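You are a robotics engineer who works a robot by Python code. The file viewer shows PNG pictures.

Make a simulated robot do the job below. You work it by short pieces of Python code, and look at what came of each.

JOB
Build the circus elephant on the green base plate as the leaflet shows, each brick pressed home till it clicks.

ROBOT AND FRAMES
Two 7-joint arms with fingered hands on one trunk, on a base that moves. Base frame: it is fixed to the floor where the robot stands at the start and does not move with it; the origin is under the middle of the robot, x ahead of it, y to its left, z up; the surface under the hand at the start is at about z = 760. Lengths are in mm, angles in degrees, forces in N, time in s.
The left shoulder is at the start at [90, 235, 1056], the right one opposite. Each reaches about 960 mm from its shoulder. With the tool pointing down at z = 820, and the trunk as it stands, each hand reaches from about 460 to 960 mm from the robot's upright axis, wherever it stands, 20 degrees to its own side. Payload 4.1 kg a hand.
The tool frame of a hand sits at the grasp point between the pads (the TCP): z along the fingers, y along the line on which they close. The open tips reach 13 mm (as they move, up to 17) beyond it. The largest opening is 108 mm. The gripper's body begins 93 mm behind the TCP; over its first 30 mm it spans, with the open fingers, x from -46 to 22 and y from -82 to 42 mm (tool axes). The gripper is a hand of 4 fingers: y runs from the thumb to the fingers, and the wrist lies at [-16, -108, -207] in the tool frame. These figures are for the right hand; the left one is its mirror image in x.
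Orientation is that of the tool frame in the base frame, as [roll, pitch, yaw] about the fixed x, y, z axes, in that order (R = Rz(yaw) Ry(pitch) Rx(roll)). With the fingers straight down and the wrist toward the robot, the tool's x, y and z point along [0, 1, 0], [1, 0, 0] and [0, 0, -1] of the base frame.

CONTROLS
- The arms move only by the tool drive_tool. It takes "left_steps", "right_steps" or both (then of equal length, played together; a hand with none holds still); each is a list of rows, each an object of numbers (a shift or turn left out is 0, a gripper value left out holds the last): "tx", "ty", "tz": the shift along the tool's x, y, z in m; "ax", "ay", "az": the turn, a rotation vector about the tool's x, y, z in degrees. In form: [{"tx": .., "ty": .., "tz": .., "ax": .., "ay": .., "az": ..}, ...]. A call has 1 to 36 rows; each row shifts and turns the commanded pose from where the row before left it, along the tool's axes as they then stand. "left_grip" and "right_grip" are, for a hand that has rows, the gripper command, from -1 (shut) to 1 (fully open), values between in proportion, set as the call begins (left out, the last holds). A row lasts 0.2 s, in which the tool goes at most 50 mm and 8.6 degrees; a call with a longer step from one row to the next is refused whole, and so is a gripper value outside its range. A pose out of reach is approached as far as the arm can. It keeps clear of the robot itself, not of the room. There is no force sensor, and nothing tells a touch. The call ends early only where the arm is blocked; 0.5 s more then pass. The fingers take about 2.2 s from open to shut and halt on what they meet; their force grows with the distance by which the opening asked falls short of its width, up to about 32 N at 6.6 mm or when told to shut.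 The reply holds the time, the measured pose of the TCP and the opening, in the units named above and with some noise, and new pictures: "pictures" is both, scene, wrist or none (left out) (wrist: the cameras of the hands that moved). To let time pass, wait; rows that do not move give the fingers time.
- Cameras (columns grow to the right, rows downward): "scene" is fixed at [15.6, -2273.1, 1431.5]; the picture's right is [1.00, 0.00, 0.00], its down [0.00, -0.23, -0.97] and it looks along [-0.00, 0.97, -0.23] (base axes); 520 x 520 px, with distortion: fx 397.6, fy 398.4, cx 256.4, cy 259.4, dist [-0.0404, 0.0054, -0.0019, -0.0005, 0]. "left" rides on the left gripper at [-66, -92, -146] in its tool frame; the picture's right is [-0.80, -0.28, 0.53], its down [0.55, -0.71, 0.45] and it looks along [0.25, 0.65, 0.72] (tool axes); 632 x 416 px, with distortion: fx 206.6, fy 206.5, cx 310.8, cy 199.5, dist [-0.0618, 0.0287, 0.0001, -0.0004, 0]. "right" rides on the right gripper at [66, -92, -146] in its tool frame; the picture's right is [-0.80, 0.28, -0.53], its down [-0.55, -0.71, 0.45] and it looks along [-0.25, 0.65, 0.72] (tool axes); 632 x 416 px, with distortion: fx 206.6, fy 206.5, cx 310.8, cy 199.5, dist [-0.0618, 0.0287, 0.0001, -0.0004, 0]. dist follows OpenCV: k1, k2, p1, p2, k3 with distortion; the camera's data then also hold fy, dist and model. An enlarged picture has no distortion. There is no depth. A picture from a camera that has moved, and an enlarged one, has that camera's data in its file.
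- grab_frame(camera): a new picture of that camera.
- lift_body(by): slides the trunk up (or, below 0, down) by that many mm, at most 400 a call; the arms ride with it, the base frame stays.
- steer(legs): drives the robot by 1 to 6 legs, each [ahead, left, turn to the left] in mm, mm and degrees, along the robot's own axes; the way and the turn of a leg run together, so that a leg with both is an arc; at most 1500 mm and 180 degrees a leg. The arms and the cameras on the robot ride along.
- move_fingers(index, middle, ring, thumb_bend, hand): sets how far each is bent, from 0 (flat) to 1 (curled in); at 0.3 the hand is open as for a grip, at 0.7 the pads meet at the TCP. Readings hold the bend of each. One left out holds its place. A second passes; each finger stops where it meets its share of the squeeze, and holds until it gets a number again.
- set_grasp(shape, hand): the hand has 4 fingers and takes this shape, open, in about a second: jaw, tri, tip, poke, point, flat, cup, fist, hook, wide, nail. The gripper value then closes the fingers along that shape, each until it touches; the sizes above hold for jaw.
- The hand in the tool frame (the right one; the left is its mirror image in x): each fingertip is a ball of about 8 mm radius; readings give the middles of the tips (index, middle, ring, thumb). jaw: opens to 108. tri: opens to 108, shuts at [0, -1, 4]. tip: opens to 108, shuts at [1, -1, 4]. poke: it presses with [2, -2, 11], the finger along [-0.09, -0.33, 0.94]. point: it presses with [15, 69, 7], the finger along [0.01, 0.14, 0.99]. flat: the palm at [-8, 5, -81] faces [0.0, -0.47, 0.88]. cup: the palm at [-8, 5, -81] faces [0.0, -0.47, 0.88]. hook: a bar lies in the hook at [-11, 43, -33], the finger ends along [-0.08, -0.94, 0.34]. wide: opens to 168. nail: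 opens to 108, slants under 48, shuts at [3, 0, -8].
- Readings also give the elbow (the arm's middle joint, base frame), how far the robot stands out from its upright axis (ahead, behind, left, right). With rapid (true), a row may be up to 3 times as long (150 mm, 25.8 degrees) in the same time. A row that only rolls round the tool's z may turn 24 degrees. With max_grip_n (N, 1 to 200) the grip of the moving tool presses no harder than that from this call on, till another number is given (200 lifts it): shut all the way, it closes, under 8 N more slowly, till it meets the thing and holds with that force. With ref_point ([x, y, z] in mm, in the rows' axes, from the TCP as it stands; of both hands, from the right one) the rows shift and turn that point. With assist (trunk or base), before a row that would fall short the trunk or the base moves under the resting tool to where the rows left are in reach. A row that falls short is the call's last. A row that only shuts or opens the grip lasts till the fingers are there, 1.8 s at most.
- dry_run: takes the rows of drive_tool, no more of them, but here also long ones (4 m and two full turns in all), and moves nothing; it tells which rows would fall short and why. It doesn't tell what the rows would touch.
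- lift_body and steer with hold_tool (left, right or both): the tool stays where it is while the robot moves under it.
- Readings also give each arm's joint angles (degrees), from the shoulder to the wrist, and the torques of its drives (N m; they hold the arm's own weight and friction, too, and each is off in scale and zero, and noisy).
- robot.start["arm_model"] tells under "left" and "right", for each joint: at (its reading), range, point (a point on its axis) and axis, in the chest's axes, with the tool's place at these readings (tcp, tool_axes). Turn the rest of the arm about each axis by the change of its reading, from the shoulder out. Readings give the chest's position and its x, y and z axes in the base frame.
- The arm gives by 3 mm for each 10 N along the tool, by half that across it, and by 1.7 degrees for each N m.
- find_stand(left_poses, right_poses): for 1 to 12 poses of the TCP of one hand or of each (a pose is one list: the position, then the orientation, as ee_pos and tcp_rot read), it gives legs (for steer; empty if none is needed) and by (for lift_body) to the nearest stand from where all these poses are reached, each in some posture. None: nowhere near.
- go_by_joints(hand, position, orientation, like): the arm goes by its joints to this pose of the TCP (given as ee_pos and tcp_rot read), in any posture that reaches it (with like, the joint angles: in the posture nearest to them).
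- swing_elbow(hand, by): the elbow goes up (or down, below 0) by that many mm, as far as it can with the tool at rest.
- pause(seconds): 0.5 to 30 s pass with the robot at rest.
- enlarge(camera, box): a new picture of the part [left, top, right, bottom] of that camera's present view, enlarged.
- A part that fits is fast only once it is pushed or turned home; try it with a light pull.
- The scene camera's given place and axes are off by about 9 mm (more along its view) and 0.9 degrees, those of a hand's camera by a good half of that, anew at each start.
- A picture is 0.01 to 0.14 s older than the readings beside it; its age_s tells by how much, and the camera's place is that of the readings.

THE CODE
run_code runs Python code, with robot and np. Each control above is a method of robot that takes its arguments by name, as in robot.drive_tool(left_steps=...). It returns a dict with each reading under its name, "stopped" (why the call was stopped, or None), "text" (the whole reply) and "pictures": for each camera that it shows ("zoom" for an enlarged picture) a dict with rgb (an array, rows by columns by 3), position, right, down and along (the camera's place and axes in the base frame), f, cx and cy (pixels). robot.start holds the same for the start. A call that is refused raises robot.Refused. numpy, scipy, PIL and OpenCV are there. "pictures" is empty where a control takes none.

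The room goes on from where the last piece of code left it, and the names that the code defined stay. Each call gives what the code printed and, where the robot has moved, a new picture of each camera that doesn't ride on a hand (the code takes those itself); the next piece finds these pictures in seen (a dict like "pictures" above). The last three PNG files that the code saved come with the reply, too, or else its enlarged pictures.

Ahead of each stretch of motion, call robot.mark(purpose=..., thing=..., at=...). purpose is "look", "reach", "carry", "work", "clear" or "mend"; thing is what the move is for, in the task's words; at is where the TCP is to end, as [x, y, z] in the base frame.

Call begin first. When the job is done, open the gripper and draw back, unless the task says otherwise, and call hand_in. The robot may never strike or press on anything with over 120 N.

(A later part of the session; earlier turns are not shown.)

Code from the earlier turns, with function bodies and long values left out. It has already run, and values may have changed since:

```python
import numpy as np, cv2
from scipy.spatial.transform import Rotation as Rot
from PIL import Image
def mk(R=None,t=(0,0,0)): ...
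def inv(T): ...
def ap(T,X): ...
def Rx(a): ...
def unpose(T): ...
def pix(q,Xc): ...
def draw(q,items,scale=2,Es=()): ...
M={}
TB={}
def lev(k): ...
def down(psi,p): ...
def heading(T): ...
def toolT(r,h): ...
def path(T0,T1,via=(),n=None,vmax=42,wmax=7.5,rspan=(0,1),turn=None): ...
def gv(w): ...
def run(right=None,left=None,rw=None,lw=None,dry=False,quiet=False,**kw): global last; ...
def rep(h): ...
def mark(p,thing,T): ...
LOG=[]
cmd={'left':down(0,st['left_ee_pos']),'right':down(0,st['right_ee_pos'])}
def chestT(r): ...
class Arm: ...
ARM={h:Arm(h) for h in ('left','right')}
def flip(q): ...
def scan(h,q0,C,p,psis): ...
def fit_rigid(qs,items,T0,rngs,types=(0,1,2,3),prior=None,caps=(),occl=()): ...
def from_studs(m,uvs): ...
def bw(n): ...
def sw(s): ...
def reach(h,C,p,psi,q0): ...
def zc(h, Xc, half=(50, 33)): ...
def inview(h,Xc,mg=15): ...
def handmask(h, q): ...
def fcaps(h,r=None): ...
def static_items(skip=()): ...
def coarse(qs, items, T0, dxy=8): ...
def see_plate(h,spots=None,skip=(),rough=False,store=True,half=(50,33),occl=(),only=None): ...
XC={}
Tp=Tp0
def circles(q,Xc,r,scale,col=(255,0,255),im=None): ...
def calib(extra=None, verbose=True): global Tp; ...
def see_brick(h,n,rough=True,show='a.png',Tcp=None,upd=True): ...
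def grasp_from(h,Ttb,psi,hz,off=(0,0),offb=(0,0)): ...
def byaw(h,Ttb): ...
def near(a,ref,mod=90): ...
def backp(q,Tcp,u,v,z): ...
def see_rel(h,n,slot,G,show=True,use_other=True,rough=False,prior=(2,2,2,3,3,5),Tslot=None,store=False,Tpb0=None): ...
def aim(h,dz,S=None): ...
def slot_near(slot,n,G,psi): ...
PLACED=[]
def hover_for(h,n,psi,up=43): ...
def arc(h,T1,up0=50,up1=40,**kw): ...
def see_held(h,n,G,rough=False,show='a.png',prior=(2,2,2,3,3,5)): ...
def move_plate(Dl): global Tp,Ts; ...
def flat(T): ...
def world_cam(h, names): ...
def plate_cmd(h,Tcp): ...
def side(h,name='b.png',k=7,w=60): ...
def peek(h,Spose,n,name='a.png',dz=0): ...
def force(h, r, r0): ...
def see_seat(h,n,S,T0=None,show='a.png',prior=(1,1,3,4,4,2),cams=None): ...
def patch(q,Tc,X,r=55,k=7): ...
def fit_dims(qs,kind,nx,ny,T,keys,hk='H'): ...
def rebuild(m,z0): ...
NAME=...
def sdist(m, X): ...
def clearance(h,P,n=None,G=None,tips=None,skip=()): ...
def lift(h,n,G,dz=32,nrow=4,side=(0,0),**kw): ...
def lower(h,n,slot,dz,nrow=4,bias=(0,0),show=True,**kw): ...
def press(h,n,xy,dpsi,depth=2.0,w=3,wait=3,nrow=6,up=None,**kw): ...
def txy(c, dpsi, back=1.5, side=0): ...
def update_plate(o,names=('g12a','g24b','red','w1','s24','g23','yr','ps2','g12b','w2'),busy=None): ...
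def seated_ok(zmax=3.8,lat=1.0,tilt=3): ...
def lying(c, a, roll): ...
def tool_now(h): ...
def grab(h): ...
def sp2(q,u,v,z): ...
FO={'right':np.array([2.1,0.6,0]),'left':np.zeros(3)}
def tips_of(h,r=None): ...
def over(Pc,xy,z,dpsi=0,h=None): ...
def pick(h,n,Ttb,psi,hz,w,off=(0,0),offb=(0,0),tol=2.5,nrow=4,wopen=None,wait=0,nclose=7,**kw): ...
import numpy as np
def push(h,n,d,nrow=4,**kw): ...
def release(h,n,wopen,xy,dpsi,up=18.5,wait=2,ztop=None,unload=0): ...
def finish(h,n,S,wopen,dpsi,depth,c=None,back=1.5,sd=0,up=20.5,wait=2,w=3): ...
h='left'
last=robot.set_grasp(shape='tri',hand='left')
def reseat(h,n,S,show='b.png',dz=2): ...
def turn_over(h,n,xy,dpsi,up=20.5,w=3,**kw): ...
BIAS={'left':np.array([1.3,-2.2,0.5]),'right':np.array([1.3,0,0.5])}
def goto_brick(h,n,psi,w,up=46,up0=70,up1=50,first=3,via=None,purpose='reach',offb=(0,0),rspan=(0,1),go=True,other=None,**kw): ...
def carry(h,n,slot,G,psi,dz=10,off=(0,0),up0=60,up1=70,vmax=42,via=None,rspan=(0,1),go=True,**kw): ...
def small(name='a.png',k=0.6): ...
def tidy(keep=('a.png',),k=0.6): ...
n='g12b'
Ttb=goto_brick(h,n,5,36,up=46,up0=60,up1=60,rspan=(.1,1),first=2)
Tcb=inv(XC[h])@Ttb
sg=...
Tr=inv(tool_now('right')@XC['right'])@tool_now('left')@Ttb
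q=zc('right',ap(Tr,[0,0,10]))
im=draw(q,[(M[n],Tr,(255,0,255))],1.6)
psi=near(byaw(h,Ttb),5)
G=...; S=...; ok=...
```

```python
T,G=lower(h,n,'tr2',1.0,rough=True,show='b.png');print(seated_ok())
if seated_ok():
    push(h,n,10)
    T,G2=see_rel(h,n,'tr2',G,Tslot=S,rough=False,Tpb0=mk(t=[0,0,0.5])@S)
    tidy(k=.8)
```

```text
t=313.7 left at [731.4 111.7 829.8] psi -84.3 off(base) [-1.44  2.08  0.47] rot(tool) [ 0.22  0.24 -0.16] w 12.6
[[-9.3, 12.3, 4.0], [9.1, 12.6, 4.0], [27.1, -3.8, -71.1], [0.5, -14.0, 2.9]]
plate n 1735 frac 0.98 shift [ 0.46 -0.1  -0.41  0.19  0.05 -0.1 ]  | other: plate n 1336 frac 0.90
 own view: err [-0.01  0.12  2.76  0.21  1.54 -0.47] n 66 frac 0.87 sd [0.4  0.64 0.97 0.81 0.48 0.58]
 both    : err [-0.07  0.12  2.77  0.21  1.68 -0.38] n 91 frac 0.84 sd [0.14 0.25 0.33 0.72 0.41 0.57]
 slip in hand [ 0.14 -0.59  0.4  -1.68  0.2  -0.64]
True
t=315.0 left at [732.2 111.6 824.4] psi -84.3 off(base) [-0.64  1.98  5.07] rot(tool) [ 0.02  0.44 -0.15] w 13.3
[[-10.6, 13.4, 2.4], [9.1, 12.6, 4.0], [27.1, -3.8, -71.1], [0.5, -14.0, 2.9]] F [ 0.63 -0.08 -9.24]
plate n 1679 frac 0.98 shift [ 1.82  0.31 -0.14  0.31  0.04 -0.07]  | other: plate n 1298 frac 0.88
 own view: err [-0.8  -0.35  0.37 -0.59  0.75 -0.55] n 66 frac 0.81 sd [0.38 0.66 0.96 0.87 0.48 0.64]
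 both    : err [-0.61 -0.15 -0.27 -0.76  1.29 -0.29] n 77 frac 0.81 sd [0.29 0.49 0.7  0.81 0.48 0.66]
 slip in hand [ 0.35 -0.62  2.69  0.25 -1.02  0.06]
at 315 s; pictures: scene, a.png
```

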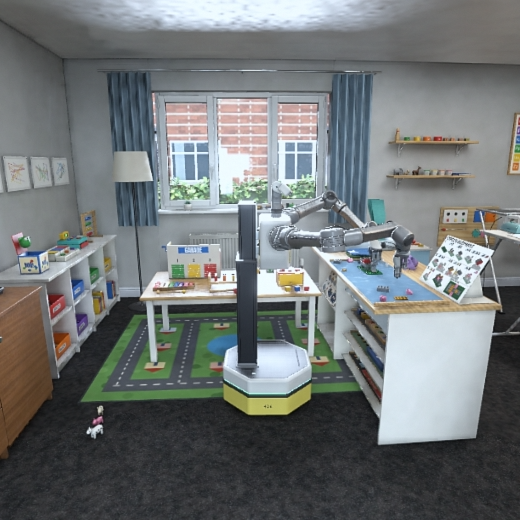

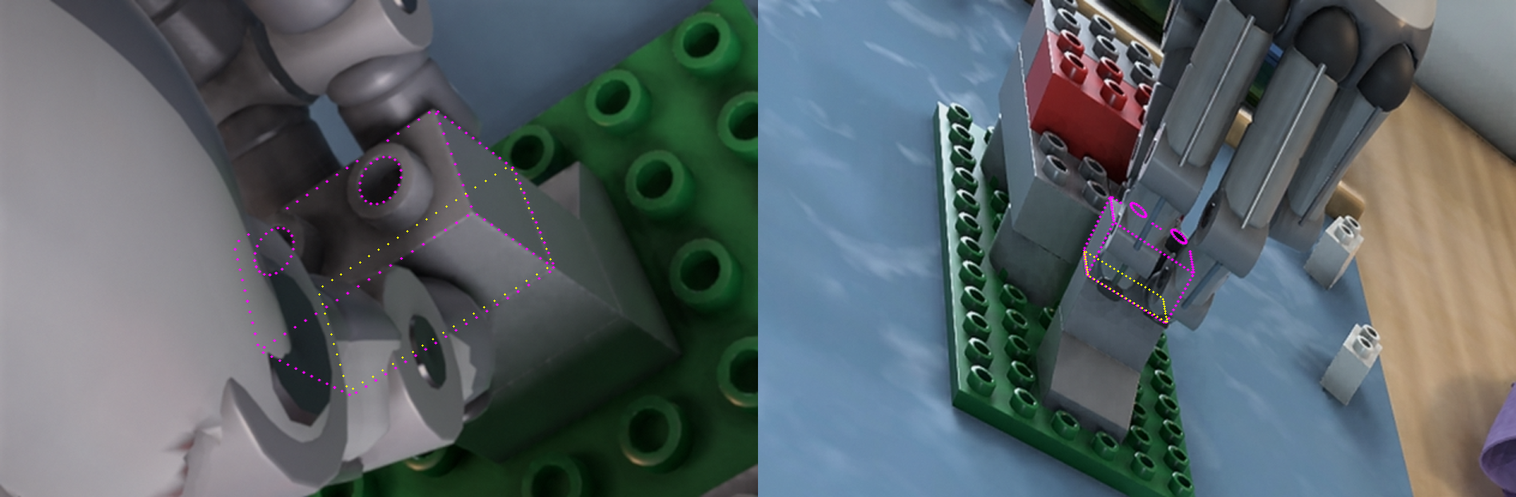

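```python
A=mk(t=[0,0,6.5])@cmd[h];mark('clear',NAME[n],mk(t=[0,0,24])@A)
run(left=[A,A]+path(A,mk(t=[0,0,24])@A,n=3),lw=28)
T=see_seat(h,n,S,show='b.png');e=unpose(mk(t=-S[:3,3])@T@mk(S[:3,:3].T))
if abs(e[2])<0.7:
    PLACED.append(n);TB[n]=S
    n='g23';print(unpose(Tp@TB[n]))
    Ttb=goto_brick(h,n,-119,50,up=46,up0=45,up1=80,rspan=(.1,1),first=0)
tidy(('a.png','b.png'))
```

```text
t=316.5 left at [731.9 111.3 849. ] psi -84.3 off(base) [-0.94  1.68 -0.83] rot(tool) [ 0.22  0.14 -0.16] w 29.7
  left plate n 1186 frac 0.97 shift [ 1.49  0.61  0.12  0.19  0.07 -0.06]
  right plate n 2055 frac 0.90 shift [-3.13  0.29 -0.32 -0.02  0.04 -0.24]
g12b seat err [-0.06  0.08 -0.04 -0.04 -0.1  -0.45] n 157 frac 0.79 sd [0.08 0.12 0.16 0.78 0.45 0.42]
[561.07 365.81 767.7    0.05   0.03 -29.  ]
11 every row is in reach
tip-g12b:15 - - - - - - - - - tip-g23:15
t=319.1 left at [561.2 367.8 814.4] psi -119.1 off(base) [-1.51  3.57  0.2 ] rot(tool) [-0.1  0.2  0.1] w 49.7
[[-8.9, 31.2, 3.3], [10.1, 33.1, 5.1], [26.9, -7.7, -60.2], [3.1, -33.1, 2.9]]
g23 n 449 rms 0.36 frac 0.88 vs predicted [ 0.4  -1.33 -1.   -0.07 -0.1  -0.07] sd [0.09 0.14 0.25 0.15 0.14 0.14]
brick in tool [   0.89    2.8    47.83 -179.97   -0.1     0.05]
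at 319 s; pictures: scene, a.png, b.png
```

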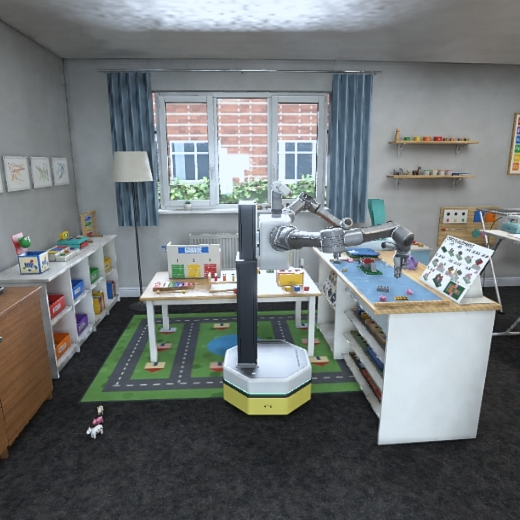

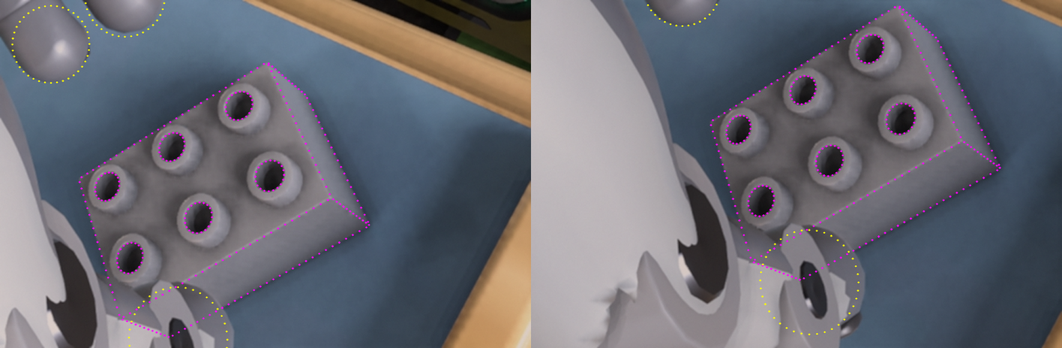

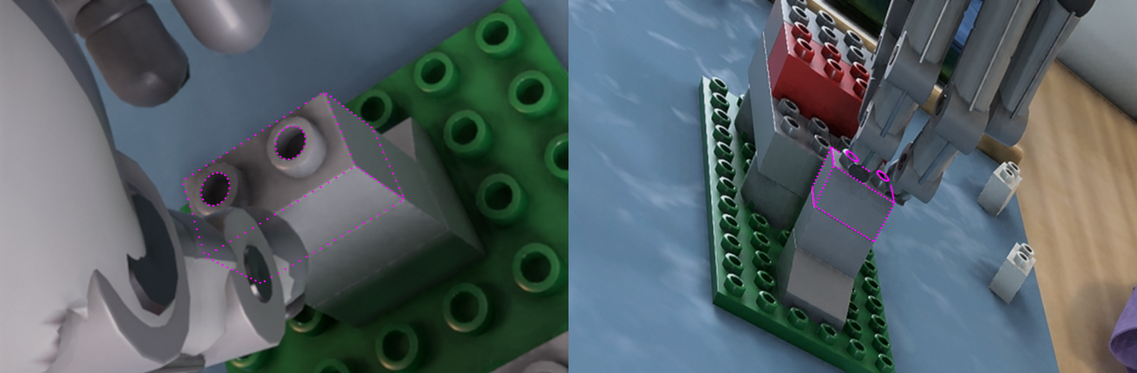

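```python
psi=near(byaw(h,Ttb),-119);print(psi)
G,ok=pick(h,n,Ttb,psi,17,22,off=(2.5,0),nrow=4,nclose=5,max_grip_n=12);print(ok)
if ok: G,ok=lift(h,n,G,32,side=(4,-4));print(ok)
S=slot_near('neck',n,G,6);p0=cmd[h][:3,3];p1=(Tp@mk(t=[4,0,11])@S@inv(G))[:3,3];via=[p0+[0,0,90],p1+[-50,0,80],p1+[0,-4,70]]
S,_=carry(h,n,'neck',G,6,dz=11,off=(4,0),via=via,rspan=(0,.8),go=False);tidy()
```

```text
-119.05360585015589
t=320.3 left at [562.6 363.9 784.1] psi -119.1 off(base) [-2.05  3.15  0.73] rot(tool) [-0.1   0.1   0.05] w 49.7
g23 n 360 rms 0.38 frac 0.89 vs predicted [ 0.27  0.19 -0.94 -0.07 -0.14  0.05] sd [0.09 0.17 0.27 0.14 0.14 0.16]
brick in tool [ -2.07   0.19  16.27 180.     0.03   0.07] off [ 0.43 -0.51 -0.73] [[-8.9, 31.2, 3.3], [10.1, 33.1, 5.1], [26.9, -7.7, -60.2], [3.1, -33.1, 2.9]]
t=322.2 left at [563.1 364.4 783.4] psi -119.0 off(base) [-2.05  3.47 -0.55] rot(tool) [-0.1   0.1  -0.05] w 29.0
[[-9.0, 21.4, 4.3], [8.8, 20.8, 3.8], [27.2, -6.1, -69.7], [1.4, -21.1, 2.8]]
g23 in tool [  -3.02    0.66   16.45 -179.76   -0.44    0.01] n 293 frac 0.87 slip [-0.61 -0.06  0.4   0.25  0.47  0.06]
True
t=323.5 left at [567.6 359.6 815.8] psi -119.0 off(base) [-1.55  2.67 -0.15] rot(tool) [-0.1   0.1  -0.05] w 28.4
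[[-9.0, 21.4, 4.3], [9.1, 22.5, 3.9], [28.4, -3.1, -70.6], [1.4, -21.1, 2.8]]
g23 in tool [  -3.04    0.72   16.69 -179.76   -0.65   -0.17] n 283 frac 0.83 slip [-0.02 -0.06 -0.24 -0.01  0.2   0.18]
True
21 psi 6.2 left hand would fall short: row 14, 15, 16, 17, 18, 19 (row 14: joint 3, 7 at its end (1 is at the shoulder); short by 13.0 mm and 7.0 degrees; another posture of the arm reaches the last pose; with assist the robot looks for a place from which the rows are in reach)
clearance on the way - - - - - - - - - - - - - - - - - - - red:9 red:5
at 324 s; pictures: scene, a.png
```

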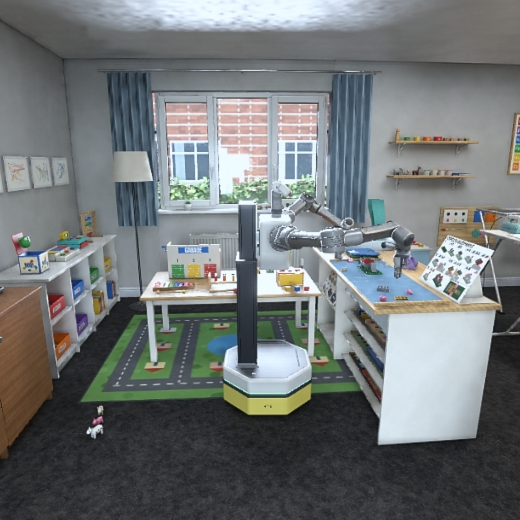

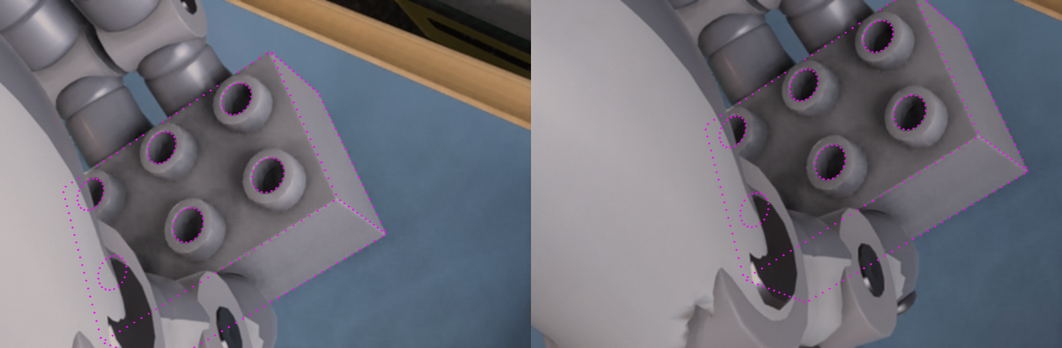

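```python
print(last['left_joint angles'],last['left_elbow'],last['chest position'])
for c,P,r in LOG[-60::5]: print(r['t'],r['left_joint angles'],r['left_elbow'],np.round(r['left_ee_pos']),round(heading(toolT(r,'left'))))
for rs in ((0,1),(.15,1),(.3,.95),(0,.5)):
    print(rs,end=' ');carry(h,n,'neck',G,6,dz=11,off=(4,0),via=via,rspan=rs,go=False)
```

```text
[93.2, 83.2, -120.4, 91.6, -31.8, 70.9, 58.5] [345.6, 558.8, 1157.1] [74.8, -9.9, 1042.8]
194.5 [26.5, 80.4, -1.2, 108.1, 88.7, -77.8, 3.5] [254.5, 605.0, 1010.0] [659. 482. 950.] -25
204.7 [25.8, 80.3, -1.0, 108.1, 88.5, -77.3, 3.2] [252.6, 604.9, 1010.4] [660. 480. 949.] -25
220.6 [26.6, 80.5, -1.9, 107.9, 88.6, -77.1, 3.4] [254.4, 606.8, 1012.8] [656. 481. 950.] -25
237.5 [86.0, 52.8, -96.3, 118.1, 44.3, -71.4, 105.0] [489.4, 433.4, 1094.8] [730. 111. 797.] 7
247.4 [88.6, 58.6, -87.1, 99.0, 119.9, -45.0, -36.2] [468.9, 452.8, 1125.3] [726. 119. 830.] -82
256.5 [86.9, 57.4, -86.6, 96.4, 123.0, -44.3, -40.9] [474.8, 450.1, 1116.1] [730. 114. 818.] -83
264.2 [103.0, 52.0, -122.7, 90.6, 80.9, -19.7, 48.1] [485.3, 402.0, 1180.9] [854. 194. 814.] -24
272.3 [104.4, 68.0, -121.9, 123.1, 44.6, -50.8, 105.1] [421.0, 482.0, 1197.9] [718. 232. 830.] 6
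284.8 [96.0, 59.2, -122.1, 89.8, 60.8, -30.2, 80.1] [463.1, 454.5, 1152.8] [857. 317. 784.] 4
295.5 [108.7, 65.3, -121.4, 123.8, 50.1, -52.2, 105.1] [427.8, 463.2, 1221.0] [718. 201. 855.] 6
307.4 [107.8, 32.8, -115.7, 137.5, 46.9, -76.1, 144.1] [525.4, 270.7, 1189.4] [556. -13. 784.] 5
316.5 [106.7, 53.5, -130.0, 86.2, -2.1, 37.8, 86.9] [479.3, 407.7, 1201.2] [732. 111. 849.] -84
(0, 1) 19 psi 6.2 left hand would fall short: row 13, 14, 15, 16, 17, 18, 19 (row 13: joint 3, 7 at its end (1 is at the shoulder); short by 5.0 mm and 2.0 degrees; another posture of the arm reaches the last pose; with assist the robot looks for a place from which the rows are in reach)
clearance on the way - - - - - - - - - - - - - - - - red:13 red:4 red:4
(0.15, 1) 20 psi 6.2 left hand would fall short: row 15, 16, 17, 18, 19, 20 (row 15: joint 3, 7 at its end (1 is at the shoulder); short by 16.0 mm and 8.0 degrees; another posture of the arm reaches the last pose; with assist the robot looks for a place from which the rows are in reach)
clearance on the way - - - - - - - - - - - - - - - - red:23 red:10 red:4 red:4
(0.3, 0.95) 22 psi 6.2 left hand would fall short: row 16, 17, 18, 19, 20, 21 (row 16: joint 3, 7 at its end (1 is at the shoulder); short by 6.0 mm and 4.0 degrees; another posture of the arm reaches the last pose; with assist the robot looks for a place from which the rows are in reach)
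clearance on the way - - - - - - - - - - - - - - - - - - - red:16 red:9 red:5
(0, 0.5) 23 psi 6.2 left hand would fall short: row 13, 14, 15, 16, 17, 18, 19, 20, 21 (row 13: joint 3, 7 at its end (1 is at the shoulder); short by 3.0 mm and 3.0 degrees; another posture of the arm reaches the last pose; with assist the robot looks for a place from which the rows are in reach)
clearance on the way - - - - - - - - - - - - - - - - - - - - - red:9 red:5
at 324 s; pictures: scene
```

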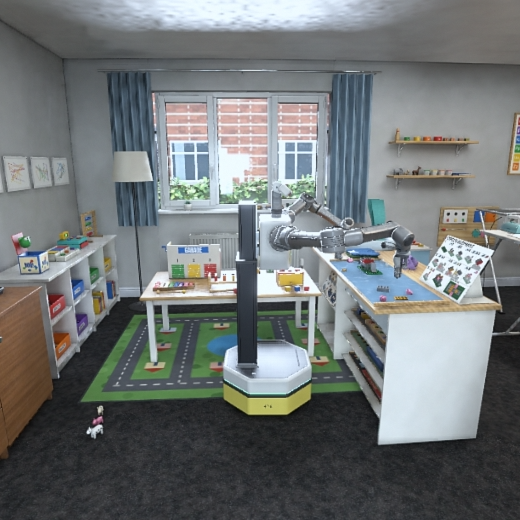

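```python
C=chestT(last);q0=np.array(last['left_joint angles'])
Hv=mk(t=BIAS[h])@Tp@mk(t=[4,0,11])@S@inv(G)
A0=mk(t=[10,-10,70])@cmd[h];A1=mk(t=[0,0,65])@Hv
qa=ARM[h].ik(A0,C,q0)[0]
for seed in ([50,65,-40,120,75,-85,50],[70,60,-70,120,60,-75,80],[86,53,-96,118,44,-71,105]):
    qb,e,mg,PP=ARM[h].ik(A1,C,seed);print('goal',np.round(qb),round(mg),np.round(PP[3]))
    for f in np.linspace(0,1,7):
        T_,PP,_=ARM[h].fk(qa+(qb-qa)*f,C);print('   ',np.round(T_[:3,3]),'tilt %.0f'%np.degrees(np.arccos(-T_[2,2])),'psi %.0f'%heading(T_))
for v in ([560,150,900],[540,50,900],[520,200,880]):
    P=path(cmd[h],Hv,[p0+[0,0,80],v,v,v,p1+[-20,-4,90],p1+[0,-4,60]],rspan=(.15,.7));print(v,len(P),run(left=P,dry=True).split('\n')[0][:130])
```

```text
goal [ 66.  50. -52. 119.  49. -99.  77.] 16 [475. 448. 995.]
    [579. 347. 886.] tilt 0 psi -119
    [681. 214. 918.] tilt 23 psi -105
    [759. 126. 974.] tilt 37 psi -88
    [ 813.   95. 1009.] tilt 42 psi -61
    [831. 103. 999.] tilt 36 psi -29
    [802. 127. 952.] tilt 20 psi -7
    [727. 157. 905.] tilt 1 psi 6
goal [ 79.  58. -70. 120.  56. -86.  86.] 24 [ 468.  466. 1080.]
    [579. 347. 886.] tilt 0 psi -119
    [670. 227. 921.] tilt 20 psi -104
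    [745. 150. 972.] tilt 33 psi -84
    [ 798.  119. 1003.] tilt 37 psi -58
    [818. 120. 992.] tilt 31 psi -29
    [794. 135. 950.] tilt 18 psi -7
    [727. 157. 905.] tilt 1 psi 6
goal [ 96.  61. -92. 121.  60. -72.  94.] 23 [ 457.  458. 1165.]
    [579. 347. 886.] tilt 0 psi -119
    [659. 237. 922.] tilt 17 psi -103
    [727. 163. 969.] tilt 28 psi -83
    [777. 129. 996.] tilt 31 psi -58
    [800. 123. 987.] tilt 27 psi -31
    [784. 134. 949.] tilt 16 psi -9
    [727. 157. 905.] tilt 1 psi 6
[560, 150, 900] 24 left hand would fall short: row 14, 15, 16, 17, 18, 19, 20 (row 14: joint 3, 7 at its end (1 is at the shoulder); short by 11.0 mm
[540, 50, 900] 25 left hand would fall short: row 13, 14, 15, 16, 17, 18, 19, 20 (row 13: joint 3, 7 at its end (1 is at the shoulder); short by 8.0
[520, 200, 880] 23 left hand would fall short: row 13, 14, 15, 16, 17, 18, 19, 20 (row 13: joint 3, 7 at its end (1 is at the shoulder); short by 10.
at 324 s; pictures: scene
```

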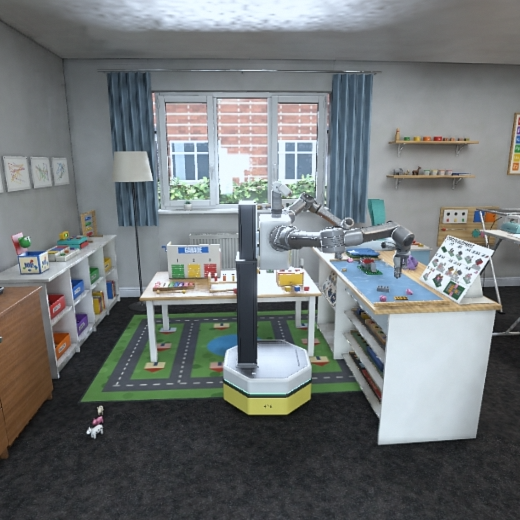

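```python
def by_joints(h,T,like):
    global last
    u=unpose(T);last=robot.go_by_joints(hand=h,position=[float(x) for x in u[:3]],orientation=[float(x) for x in u[3:]],like=[float(x) for x in like])
    cmd[h]=T;print(last['stopped']);rep(h);print(last[h+'_joint angles'],last[h+'_elbow'],last[h+'_fingertips'])
mark('carry',NAME[n],Hv)
run(left=path(cmd[h],A0,n=4))
qb=ARM[h].ik(A1,C,[55,63,-46,120,72,-83,57])[0];print(np.round(qb))
by_joints(h,A1,qb)
G,inf=see_held(h,n,G);tidy()
```

```text
t=324.8 left at [576.9 349.8 883.8] psi -119.0 off(base) [-2.25  2.87 -2.15] rot(tool) [-0.1   0.2  -0.05] w 28.4
[ 68.  52. -55. 119.  50. -96.  79.]
Traceback (most recent call last):
  File "code139", line 8, in <module>
    by_joints(h,A1,qb)
    ~~~~~~~~~^^^^^^^^^
  File "code139", line 3, in by_joints
    u=unpose(T);last=robot.go_by_joints(hand=h,position=[float(x) for x in u[:3]],orientation=[float(x) for x in u[3:]],like=[float(x) for x in like])
                     ~~~~~~~~~~~~~~~~~~^^^^^^^^^^^^^^^^^^^^^^^^^^^^^^^^^^^^^^^^^^^^^^^^^^^^^^^^^^^^^^^^^^^^^^^^^^^^^^^^^^^^^^^^^^^^^^^^^^^^^^^^^^^^^^^
Refused: it found no way there; nothing moved
at 325 s; pictures: scene
```

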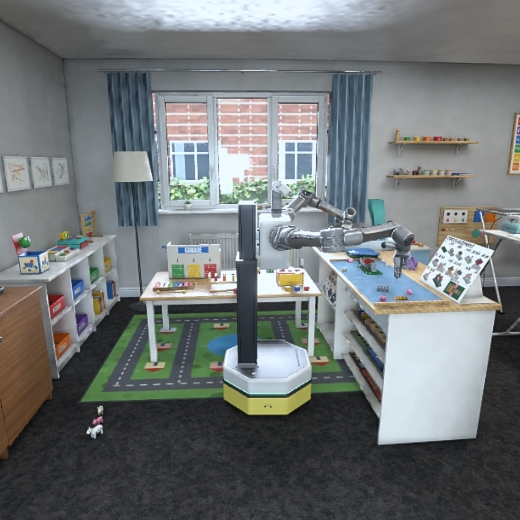

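```python
print(last['left_joint angles'])
done=False
for seed in ([70,60,-70,120,60,-75,80],[86,53,-96,118,44,-71,105],[104,62,-110,122,55,-60,100]):
    qb=ARM[h].ik(A1,C,seed)[0];print(np.round(qb))
    try: by_joints(h,A1,qb);done=True;break
    except robot.Refused as ex_: print(ex_)
if done: G,inf=see_held(h,n,G);tidy()
```

```text
[100.0, 84.3, -119.0, 90.9, -31.2, 77.3, 63.5]
[ 79.  58. -70. 120.  56. -86.  86.]
it found no way there; nothing moved
[ 96.  61. -92. 121.  60. -72.  94.]
it found no way there; nothing moved
[ 108.   61. -108.  121.   61.  -62.   99.]
it found no way there; nothing moved
at 325 s; pictures: scene
```

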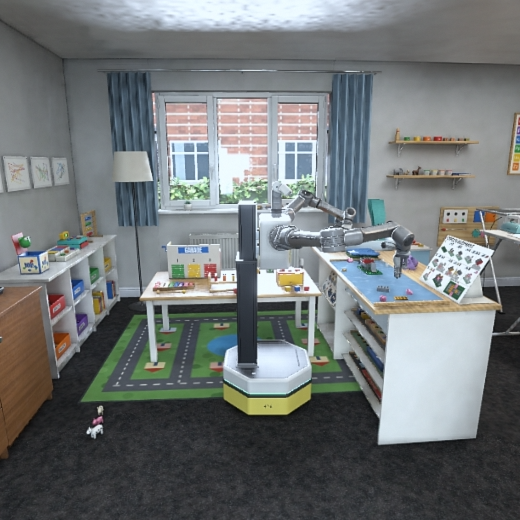

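```python
C=chestT(last);qa=np.array(last['left_joint angles']);p0=cmd[h][:3,3];p1=Hv[:3,3]
base=path(cmd[h],Hv,[p0+[60,-100,20],p1+[0,0,90],p1+[0,-4,70]],rspan=(0,.8),wmax=6.5)
print(len(base))
def tilted(P,ax,amp,f0=0.0,f1=0.85):
    out=[]
    for k,T_ in enumerate(P):
        f=np.clip(((k+1)/len(P)-f0)/(f1-f0),0,1);R=Rot.from_rotvec(np.radians(amp*np.sin(np.pi*f))*np.array([np.cos(np.radians(ax)),np.sin(np.radians(ax)),0])).as_matrix()
        out.append(mk(R@T_[:3,:3],T_[:3,3]))
    return out
res={}
for amp in (10,16,22,28):
    for ax in range(0,360,45):
        P=tilted(base,ax,amp)
        try: t=run(left=P,dry=True).split('\n')[0]
        except robot.Refused as e_: t='REF '+str(e_)
        res[amp,ax]=t
    print(amp,[(ax,res[amp,ax][:5]) for ax in range(0,360,45)])
```

```text
23
10 [(0, 'left '), (45, 'left '), (90, 'left '), (135, 'left '), (180, 'left '), (225, 'left '), (270, 'left '), (315, 'left ')]
16 [(0, 'left '), (45, 'left '), (90, 'left '), (135, 'left '), (180, 'left '), (225, 'every'), (270, 'left '), (315, 'left ')]
22 [(0, 'left '), (45, 'left '), (90, 'left '), (135, 'left '), (180, 'left '), (225, 'every'), (270, 'left '), (315, 'left ')]
28 [(0, 'left '), (45, 'left '), (90, 'left '), (135, 'left '), (180, 'every'), (225, 'every'), (270, 'every'), (315, 'left ')]
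at 325 s; pictures: scene
```

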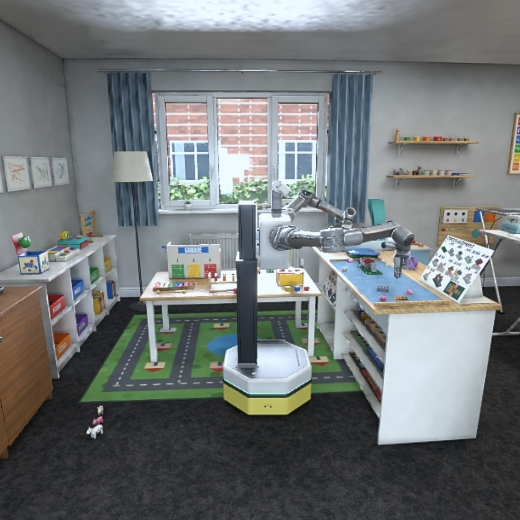

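```python
P=tilted(base,225,22);print(clearance(h,P,n,G));print([round(T_[2,3]) for T_ in P])
mark('carry',NAME[n],Hv)
run(left=P[:-2]);print(last['left_joint angles'],last['left_elbow'])
G,inf=see_held(h,n,G);tidy()
```

```text
- - - - - - - - - - - - - - - - - - - - - red:12 red:7
[887, 888, 890, 892, 894, 896, 898, 900, 902, 904, 906, 907, 909, 910, 911, 911, 911, 910, 907, 903, 888, 856, 840]
t=329.6 left at [721.7 161.  889.2] psi 6.2 off(base) [-1.88  1.85  1.12] rot(tool) [-0.06 -0.11  0.04] w 28.3
[120.2, 58.0, -129.1, 122.9, 56.2, -48.3, 109.8] [432.1, 408.1, 1273.8]
g23 in tool [  -2.97    0.69   16.5  -178.86    0.2    -0.08] n 319 frac 0.93 slip [ 0.07  0.03  0.19  0.9  -0.84 -0.08]
at 330 s; pictures: scene, a.png
```

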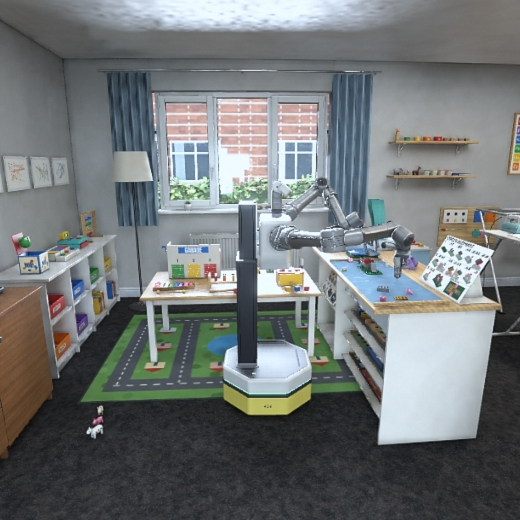

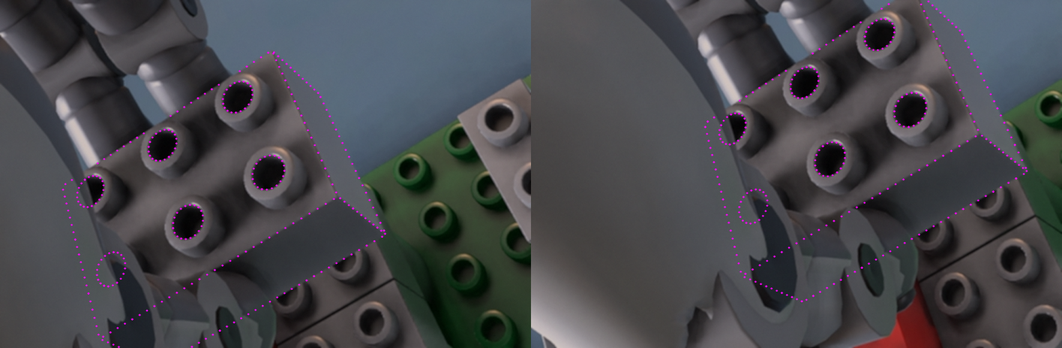

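```python
last=robot.swing_elbow(hand='left',by=-230);rep(h);print(last['left_joint angles'],last['left_elbow'])
Hv=mk(t=BIAS[h])@Tp@mk(t=[4,0,11])@S@inv(G);P=path(cmd[h],Hv,n=4);print(clearance(h,P,n,G))
mark('carry',NAME[n],Hv);run(left=P)
T,G=see_rel(h,n,'neck',G,Tslot=S,rough=True,store=True);tidy()
```

```text
t=331.5 left at [721.1 161.8 888.2] psi 6.2 off(base) [-2.48  2.65  0.12] rot(tool) [-0.16 -0.21  0.04] w 28.3
[71.6, 58.4, -64.5, 122.5, 51.3, -87.6, 84.6] [457.1, 480.5, 1047.5]
- red:15 red:6 red:7
t=332.8 left at [725.1 159.7 840.2] psi 6.2 off(base) [-1.7   2.38  0.55] rot(tool) [-0.26  0.13  0.13] w 28.3
plate n 1653 frac 0.89 shift [ 0.23 -0.44  0.41  0.06  0.01 -0.12]  | other: plate n 1238 frac 0.87
 own view: err [ 3.87 -0.53 11.47  0.01  0.1  -0.07] n 338 frac 0.96 sd [0.1  0.19 0.3  0.25 0.21 0.15]
 both    : err [ 3.87 -0.51 11.46  0.04  0.09 -0.08] n 533 frac 0.96 sd [0.05 0.09 0.13 0.23 0.19 0.15]
 slip in hand [-0.32  0.15 -0.01  0.14  0.02 -0.1 ]
at 333 s; pictures: scene, a.png
```

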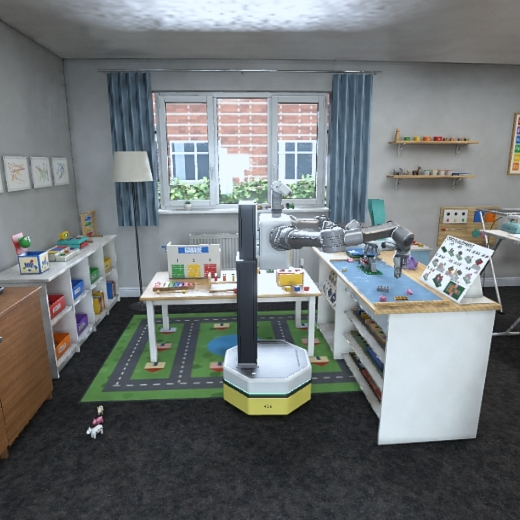

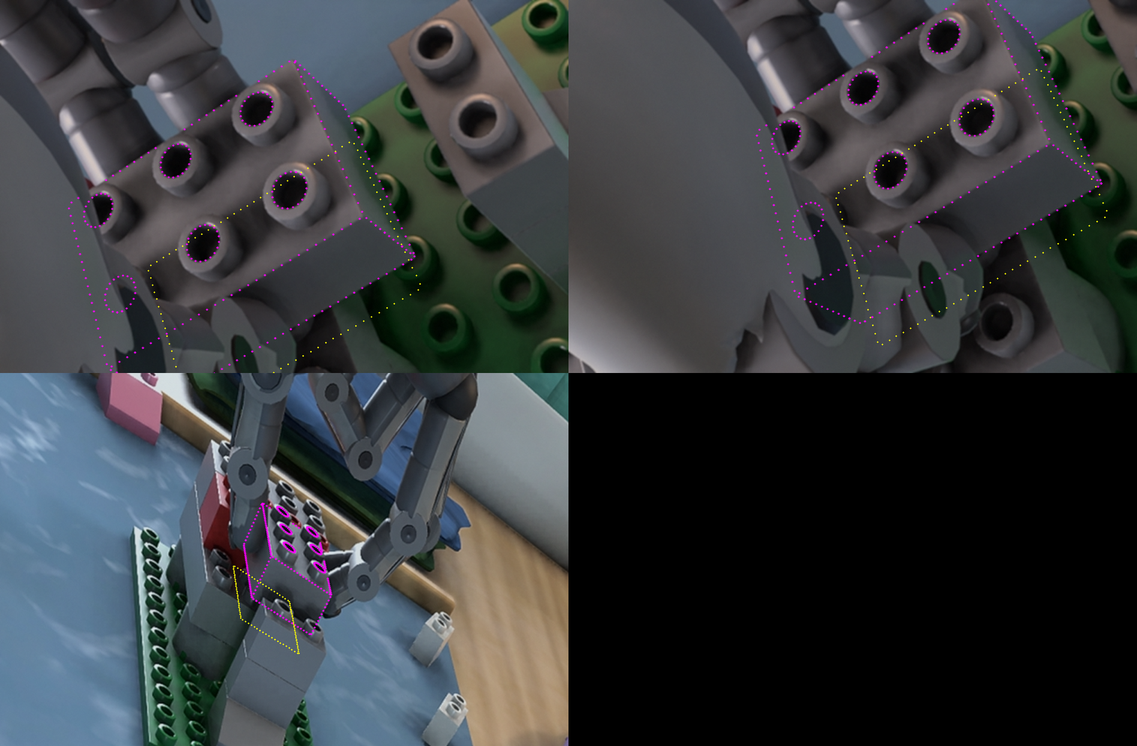

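```python
T,G=lower(h,n,'neck',0.5,rough=True,show='c.png');print(seated_ok())
if seated_ok(): T=finish(h,n,S,42,0,4,c=[0.5,0]);tidy()
```

```text
t=334.1 left at [725.4 163.6 831.5] psi 6.2 off(base) [-1.45  2.36  2.82] rot(tool) [-0.5   0.22  0.21] w 29.0
[[-9.0, 21.4, 4.3], [9.6, 20.7, 4.3], [28.4, -3.1, -70.6], [0.1, -21.5, 2.1]]
plate n 1595 frac 0.91 shift [ 0.15 -0.09 -0.48 -0.02  0.02 -0.12]  | other: plate n 1279 frac 0.89
 own view: err [ 0.09 -0.24  3.12 -0.34  0.14 -0.08] n 334 frac 0.98 sd [0.1  0.21 0.31 0.27 0.21 0.16]
 both    : err [ 0.1  -0.29  3.24 -0.3   0.21 -0.08] n 522 frac 0.96 sd [0.05 0.1  0.13 0.25 0.19 0.15]
 slip in hand [-0.01  0.29  0.64  0.57 -0.13  0.02]
True
t=336.6 left at [721.6 169.6 855.7] psi 6.1 off(base) [-2.03  1.62  0.59] rot(tool) [-0.5   0.1   0.19] w 43.9
  left plate n 1100 frac 0.89 shift [ 0.   -0.12  0.02 -0.1   0.01 -0.13]
  right plate n 2075 frac 0.89 shift [-2.35  0.38 -0.37 -0.05 -0.05 -0.23]
g23 seat err [ 0.13 -0.19  3.17  0.09  0.37 -0.16] n 742 frac 0.91 sd [0.05 0.07 0.11 0.18 0.18 0.13]
t=340.9 left at [724.6 169.5 846.4] psi 6.4 off(base) [-0.47  4.04 15.26] rot(tool) [-1.3 -0.2 -0. ] w 3.2
[[-7.5, 4.9, 2.8], [9.0, 6.9, 2.8], [26.7, -7.2, -59.0], [-0.5, -10.8, 3.9]] F [ -3.56  -2.46 -28.2 ]
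  left plate n 1052 frac 0.87 shift [ 0.   -0.4  -0.04 -0.05 -0.03 -0.17]
  right plate n 1784 frac 0.87 shift [-0.72 -0.91 -0.3  -0.02 -0.06 -0.23]
g23 seat err [ 0.19 -0.16 -0.09  0.03 -0.05 -0.24] n 452 frac 0.88 sd [0.07 0.1  0.18 0.23 0.23 0.14]
at 341 s; pictures: scene, a.png
```

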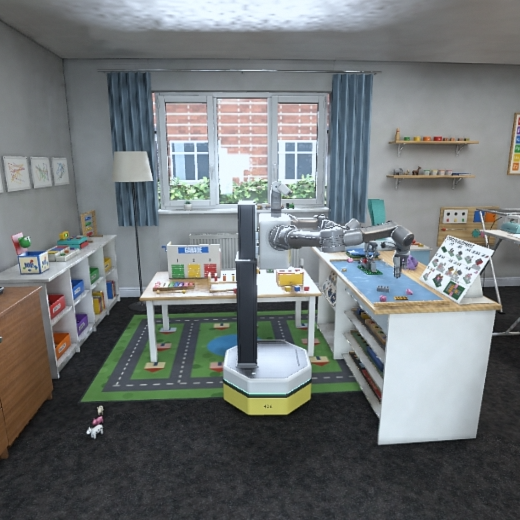

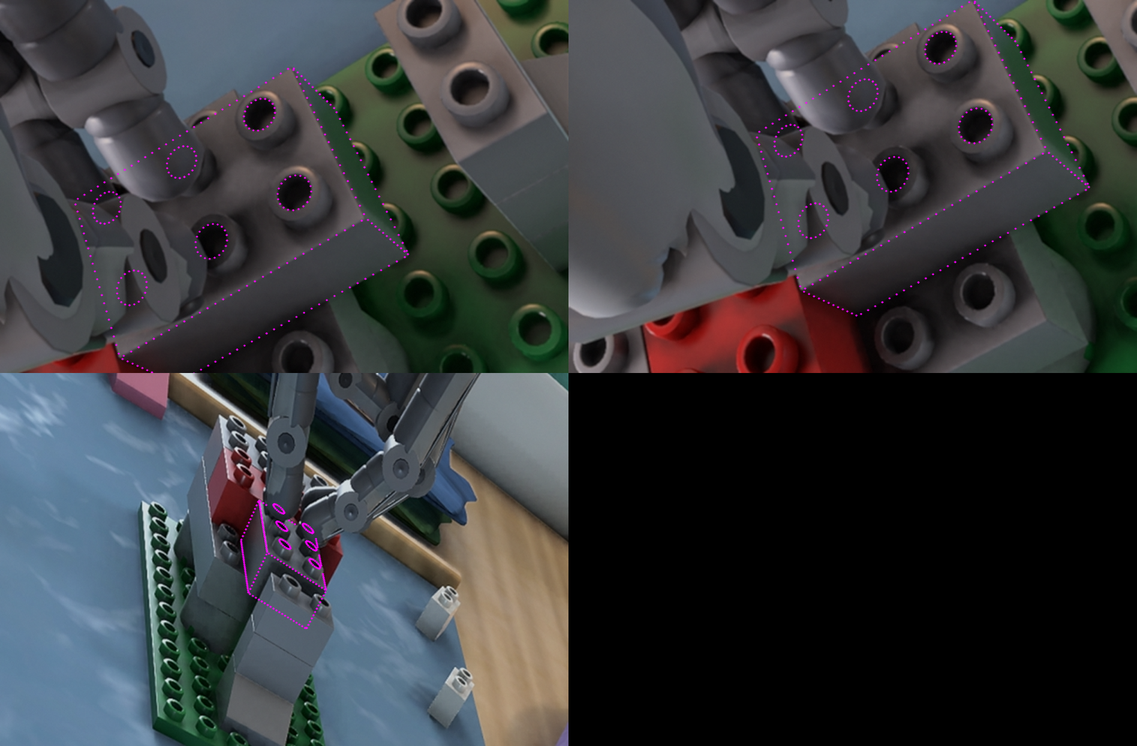

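```python
PLACED.append(n);TB[n]=S
def lean(T,th,pz=3.5): return T@mk(t=[0,0,pz])@mk(Rx(th))@mk(t=[0,0,-pz])
def goto_pose(h,n,Hv,w,via,first=2,rspan=(.1,1),go=True,purpose='reach',see=True,**kw):
    P=path(cmd[h],Hv,via,rspan=rspan);t=run(**{h:P},dry=True);print(len(P),t.split('\n')[0]);print(clearance(h,P))
    if not t.startswith('every row') or not go: return None
    mark(purpose,NAME[n],Hv)
    if first: run(**{h:P[:first]},quiet=True)
    run(**{h:P[first:],h[0]+'w':w},**kw);print(last[h+'_fingertips'],last[h+'_joint angles'])
    if see: Ttb=see_brick(h,n);print('brick in tool',unpose(Ttb));return Ttb
n='w1';print(unpose(Tp@TB[n]))
Hv=lean(down(-19,(Tp@TB[n])[:3,3]+[0,0,47]+BIAS[h])@mk(t=-FO[h]),10);p0=cmd[h][:3,3]
Ttb=goto_pose(h,n,Hv,32,[p0+[0,0,60],p0+[0,0,60],Hv[:3,3]+[0,0,60]]);tidy()
```

```text
[868.45 267.53 767.57   0.02  -0.05  70.93]
8 every row is in reach
tip-g23:-8 tip-g23:8 - - - - - tip-w1:13
t=343.6 left at [868.3 269.2 815.7] psi -19.1 off(base) [-1.36  3.84  0.68] rot(tool) [-0.3   0.02  0.1 ] w 28.6
[[-10.2, 23.3, 3.7], [8.9, 24.5, 4.3], [26.7, -7.2, -59.0], [2.6, -24.7, 4.8]] [71.4, 51.1, -63.6, 75.6, 75.8, -64.1, 20.6]
w1 n 126 rms 0.33 frac 0.88 vs predicted [ 0.09 -0.49 -0.33  0.    0.02 -0.29] sd [0.21 0.23 0.62 0.18 0.18 0.36]
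brick in tool [ -1.57   9.62  47.63 170.27   0.05   0.25]
at 344 s; pictures: scene, a.png
```

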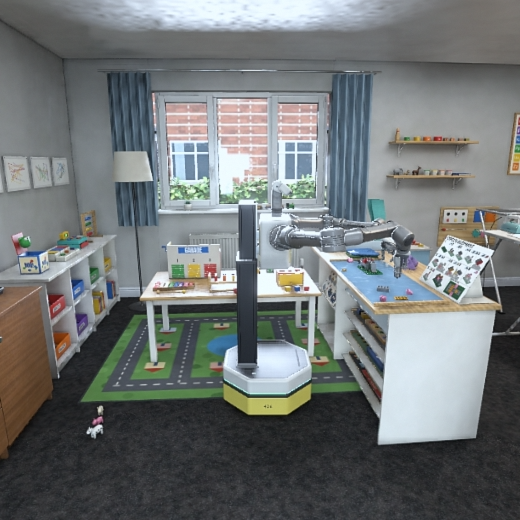

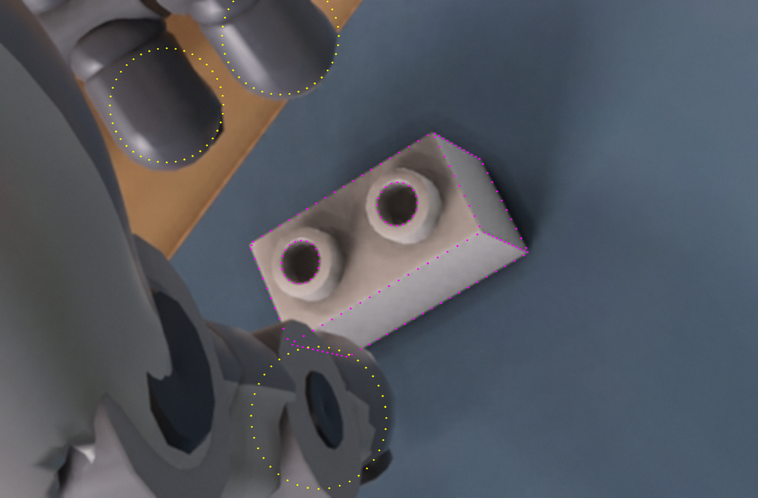

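```python
def descend(h,n,Ttb,psi,hz,th,off=(0,0),offb=(0,0),nrow=4,show='b.png'):
    G=lean(grasp_from(h,Ttb,psi,hz,off=off,offb=offb),th);TB[n]=flat(inv(Tp)@tool_now(h)@Ttb);want=inv(G)@cmd[h]@Ttb
    mark('reach',NAME[n],G);run(**{h:path(cmd[h],G,n=nrow)})
    Ttb=see_brick(h,n,show=show);e=Ttb[:3,3]-want[:3,3];print('off',e,'tips in brick',ap(inv(Ttb),tips_of(h))[[0,1,3]].round(1).tolist())
    return Ttb,e
def close(h,n,Ttb,e,w,nclose=5,k=0.8,**kw):
    c=mk(t=e*k if np.linalg.norm(e)>0.6 else [0,0,0]);Ttb=inv(c)@Ttb
    run(**{h:[cmd[h]@c]*nclose,h[0]+'w':w},**kw)
    G2,inf=see_held(h,n,Ttb,rough=True,prior=(4,4,1.5,5,3,5));print('tips in brick',ap(inv(G2),tips_of(h))[[0,1,3]].round(1).tolist());return G2,inf['frac']>0.5
psi=near(byaw(h,Ttb),-19);print(psi)
Ttb,e=descend(h,n,Ttb,psi,21.0,10);tidy(('b.png',))
```

```text
-19.251669661804456
t=344.8 left at [869.4 266.1 786.8] psi -19.2 off(base) [-0.8   2.58 -0.59] rot(tool) [-0.2  -0.01 -0.05] w 28.6
w1 n 119 rms 0.36 frac 0.91 vs predicted [-0.44 -0.33 -0.26  0.01  0.01  0.22] sd [0.22 0.25 0.61 0.18 0.18 0.33]
off [ 0.37 -0.75 -0.99] tips in brick [[-10.6, -23.4, 12.1], [8.5, -24.5, 11.4], [2.2, 24.1, 19.2]]
at 345 s; pictures: scene, b.png
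```

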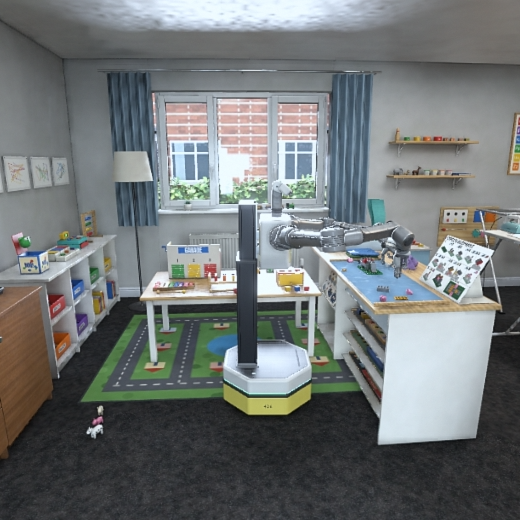

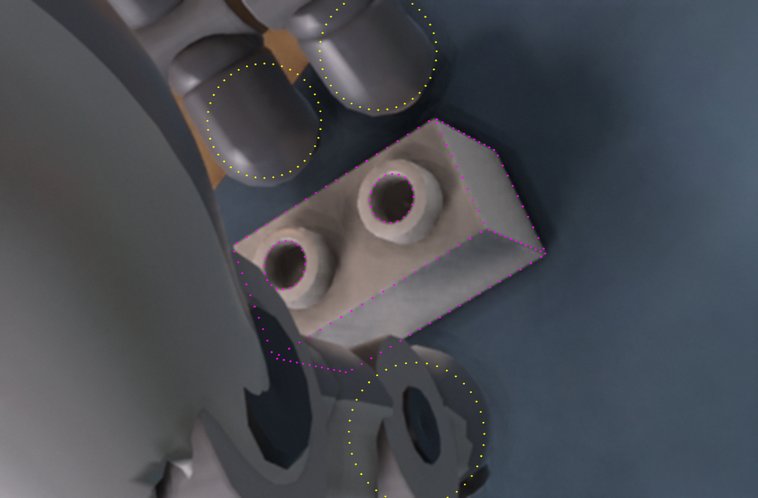

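```python
G,ok=close(h,n,Ttb,np.array([0.3,-0.7,-1.8]),8,max_grip_n=8);print(ok,last['left_fingertips'])
e_=unpose(G)
if ok and abs((e_[3]%360)-170)<7:
    G,ok=lift(h,n,G,26,side=(-2,-2));print(ok,'tips in brick',ap(inv(G),tips_of(h))[[0,1,3]].round(1).tolist())
tidy()
```

```text
t=346.3 left at [868.6 266.3 788.7] psi -19.2 off(base) [-1.4   2.46 -0.21] rot(tool) [-0.2  -0.01 -0.05] w 12.4
w1 in tool [  0.54   2.41  21.55 172.8    0.39   0.88] n 65 frac 0.90 slip [ 0.41  1.2  -0.29  2.52 -0.27 -0.97]
tips in brick [[-10.4, -13.3, 16.6], [8.9, -14.3, 15.4], [-0.5, 13.3, 20.1]]
True [[-10.1, 12.7, 3.5], [9.1, 14.1, 4.4], [26.5, -6.5, -65.7], [0.2, -14.0, 3.3]]
t=347.6 left at [867.3 264.1 814.2] psi -19.1 off(base) [-0.7   2.26 -0.71] rot(tool) [-0.2  -0.03 -0.15] w 11.4
[[-10.1, 12.7, 3.5], [9.1, 14.1, 4.4], [27.3, -5.4, -70.2], [0.2, -14.0, 3.3]]
w1 in tool [  0.52   2.83  21.96 171.35   0.04   0.87] n 68 frac 0.96 slip [-0.02 -0.37 -0.45 -1.45  0.35  0.06]
True tips in brick [[-10.4, -13.4, 16.6], [8.8, -14.3, 15.6], [-0.6, 13.1, 20.9]]
at 348 s; pictures: scene, a.png
```

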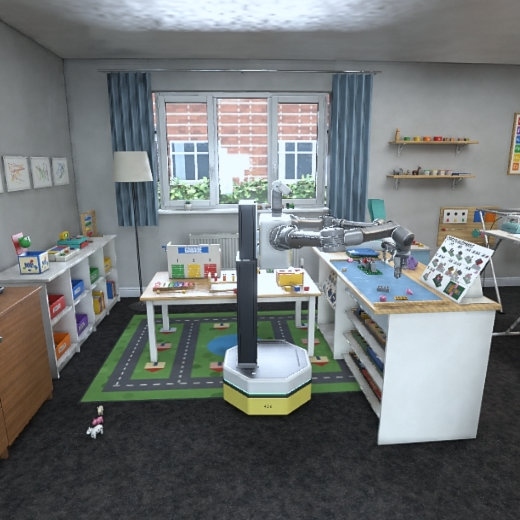

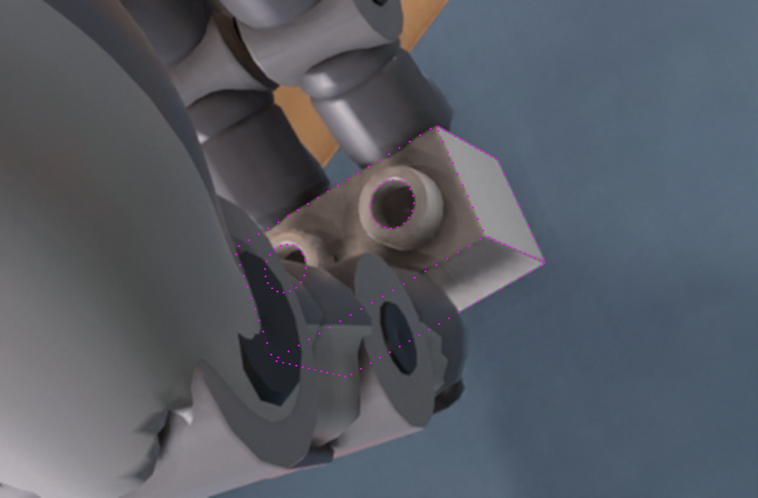

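```python
S=slot_near('wA',n,G,6);p0=cmd[h][:3,3];p1=(Tp@mk(t=[3.5,3.5,15])@S@inv(G))[:3,3];via=[p0+[0,0,80],p1+[25,-15,55],p1+[8,-8,35]]
S,ok=carry(h,n,'wA',G,6,dz=15,off=(3.5,3.5),via=via,rspan=(0,.8),vmax=32)
T,G=see_rel(h,n,'wA',G,Tslot=S,rough=True,store=True);tidy(k=.8)
print('tips in plate',ap(T@inv(G),tips_of(h))[[0,1,3]].round(1).tolist())
```

```text
9 psi 7.3 every row is in reach
clearance on the way - - - - - - - red:10 g23:4
t=349.9 left at [755.4 166.9 849.3] psi 7.2 off(base) [ 0.3   1.45 -0.01] rot(tool) [-0.14  0.27  0.14] w 12.2
[[-10.1, 12.7, 3.5], [10.4, 13.1, 4.9], [27.3, -5.4, -70.2], [0.2, -14.0, 3.3]]
plate n 2455 frac 0.92 shift [ 0.12 -0.08 -0.23 -0.03  0.07 -0.21]  | other: plate n 1561 frac 0.89
 own view: err [ 4.01  3.1  15.89 -0.12  0.02  0.08] n 70 frac 0.96 sd [0.39 0.46 1.14 0.57 0.48 0.52]
 both    : err [ 3.98  3.14 15.78 -0.12 -0.    0.13] n 137 frac 0.87 sd [0.12 0.15 0.25 0.52 0.42 0.5 ]
 slip in hand [-0.12  0.18  0.14  0.27  0.18 -0.01]
tips in plate [[14.3, 40.7, 76.5], [-6.2, 40.5, 75.1], [4.5, 14.1, 80.7]]
at 350 s; pictures: scene, a.png
```

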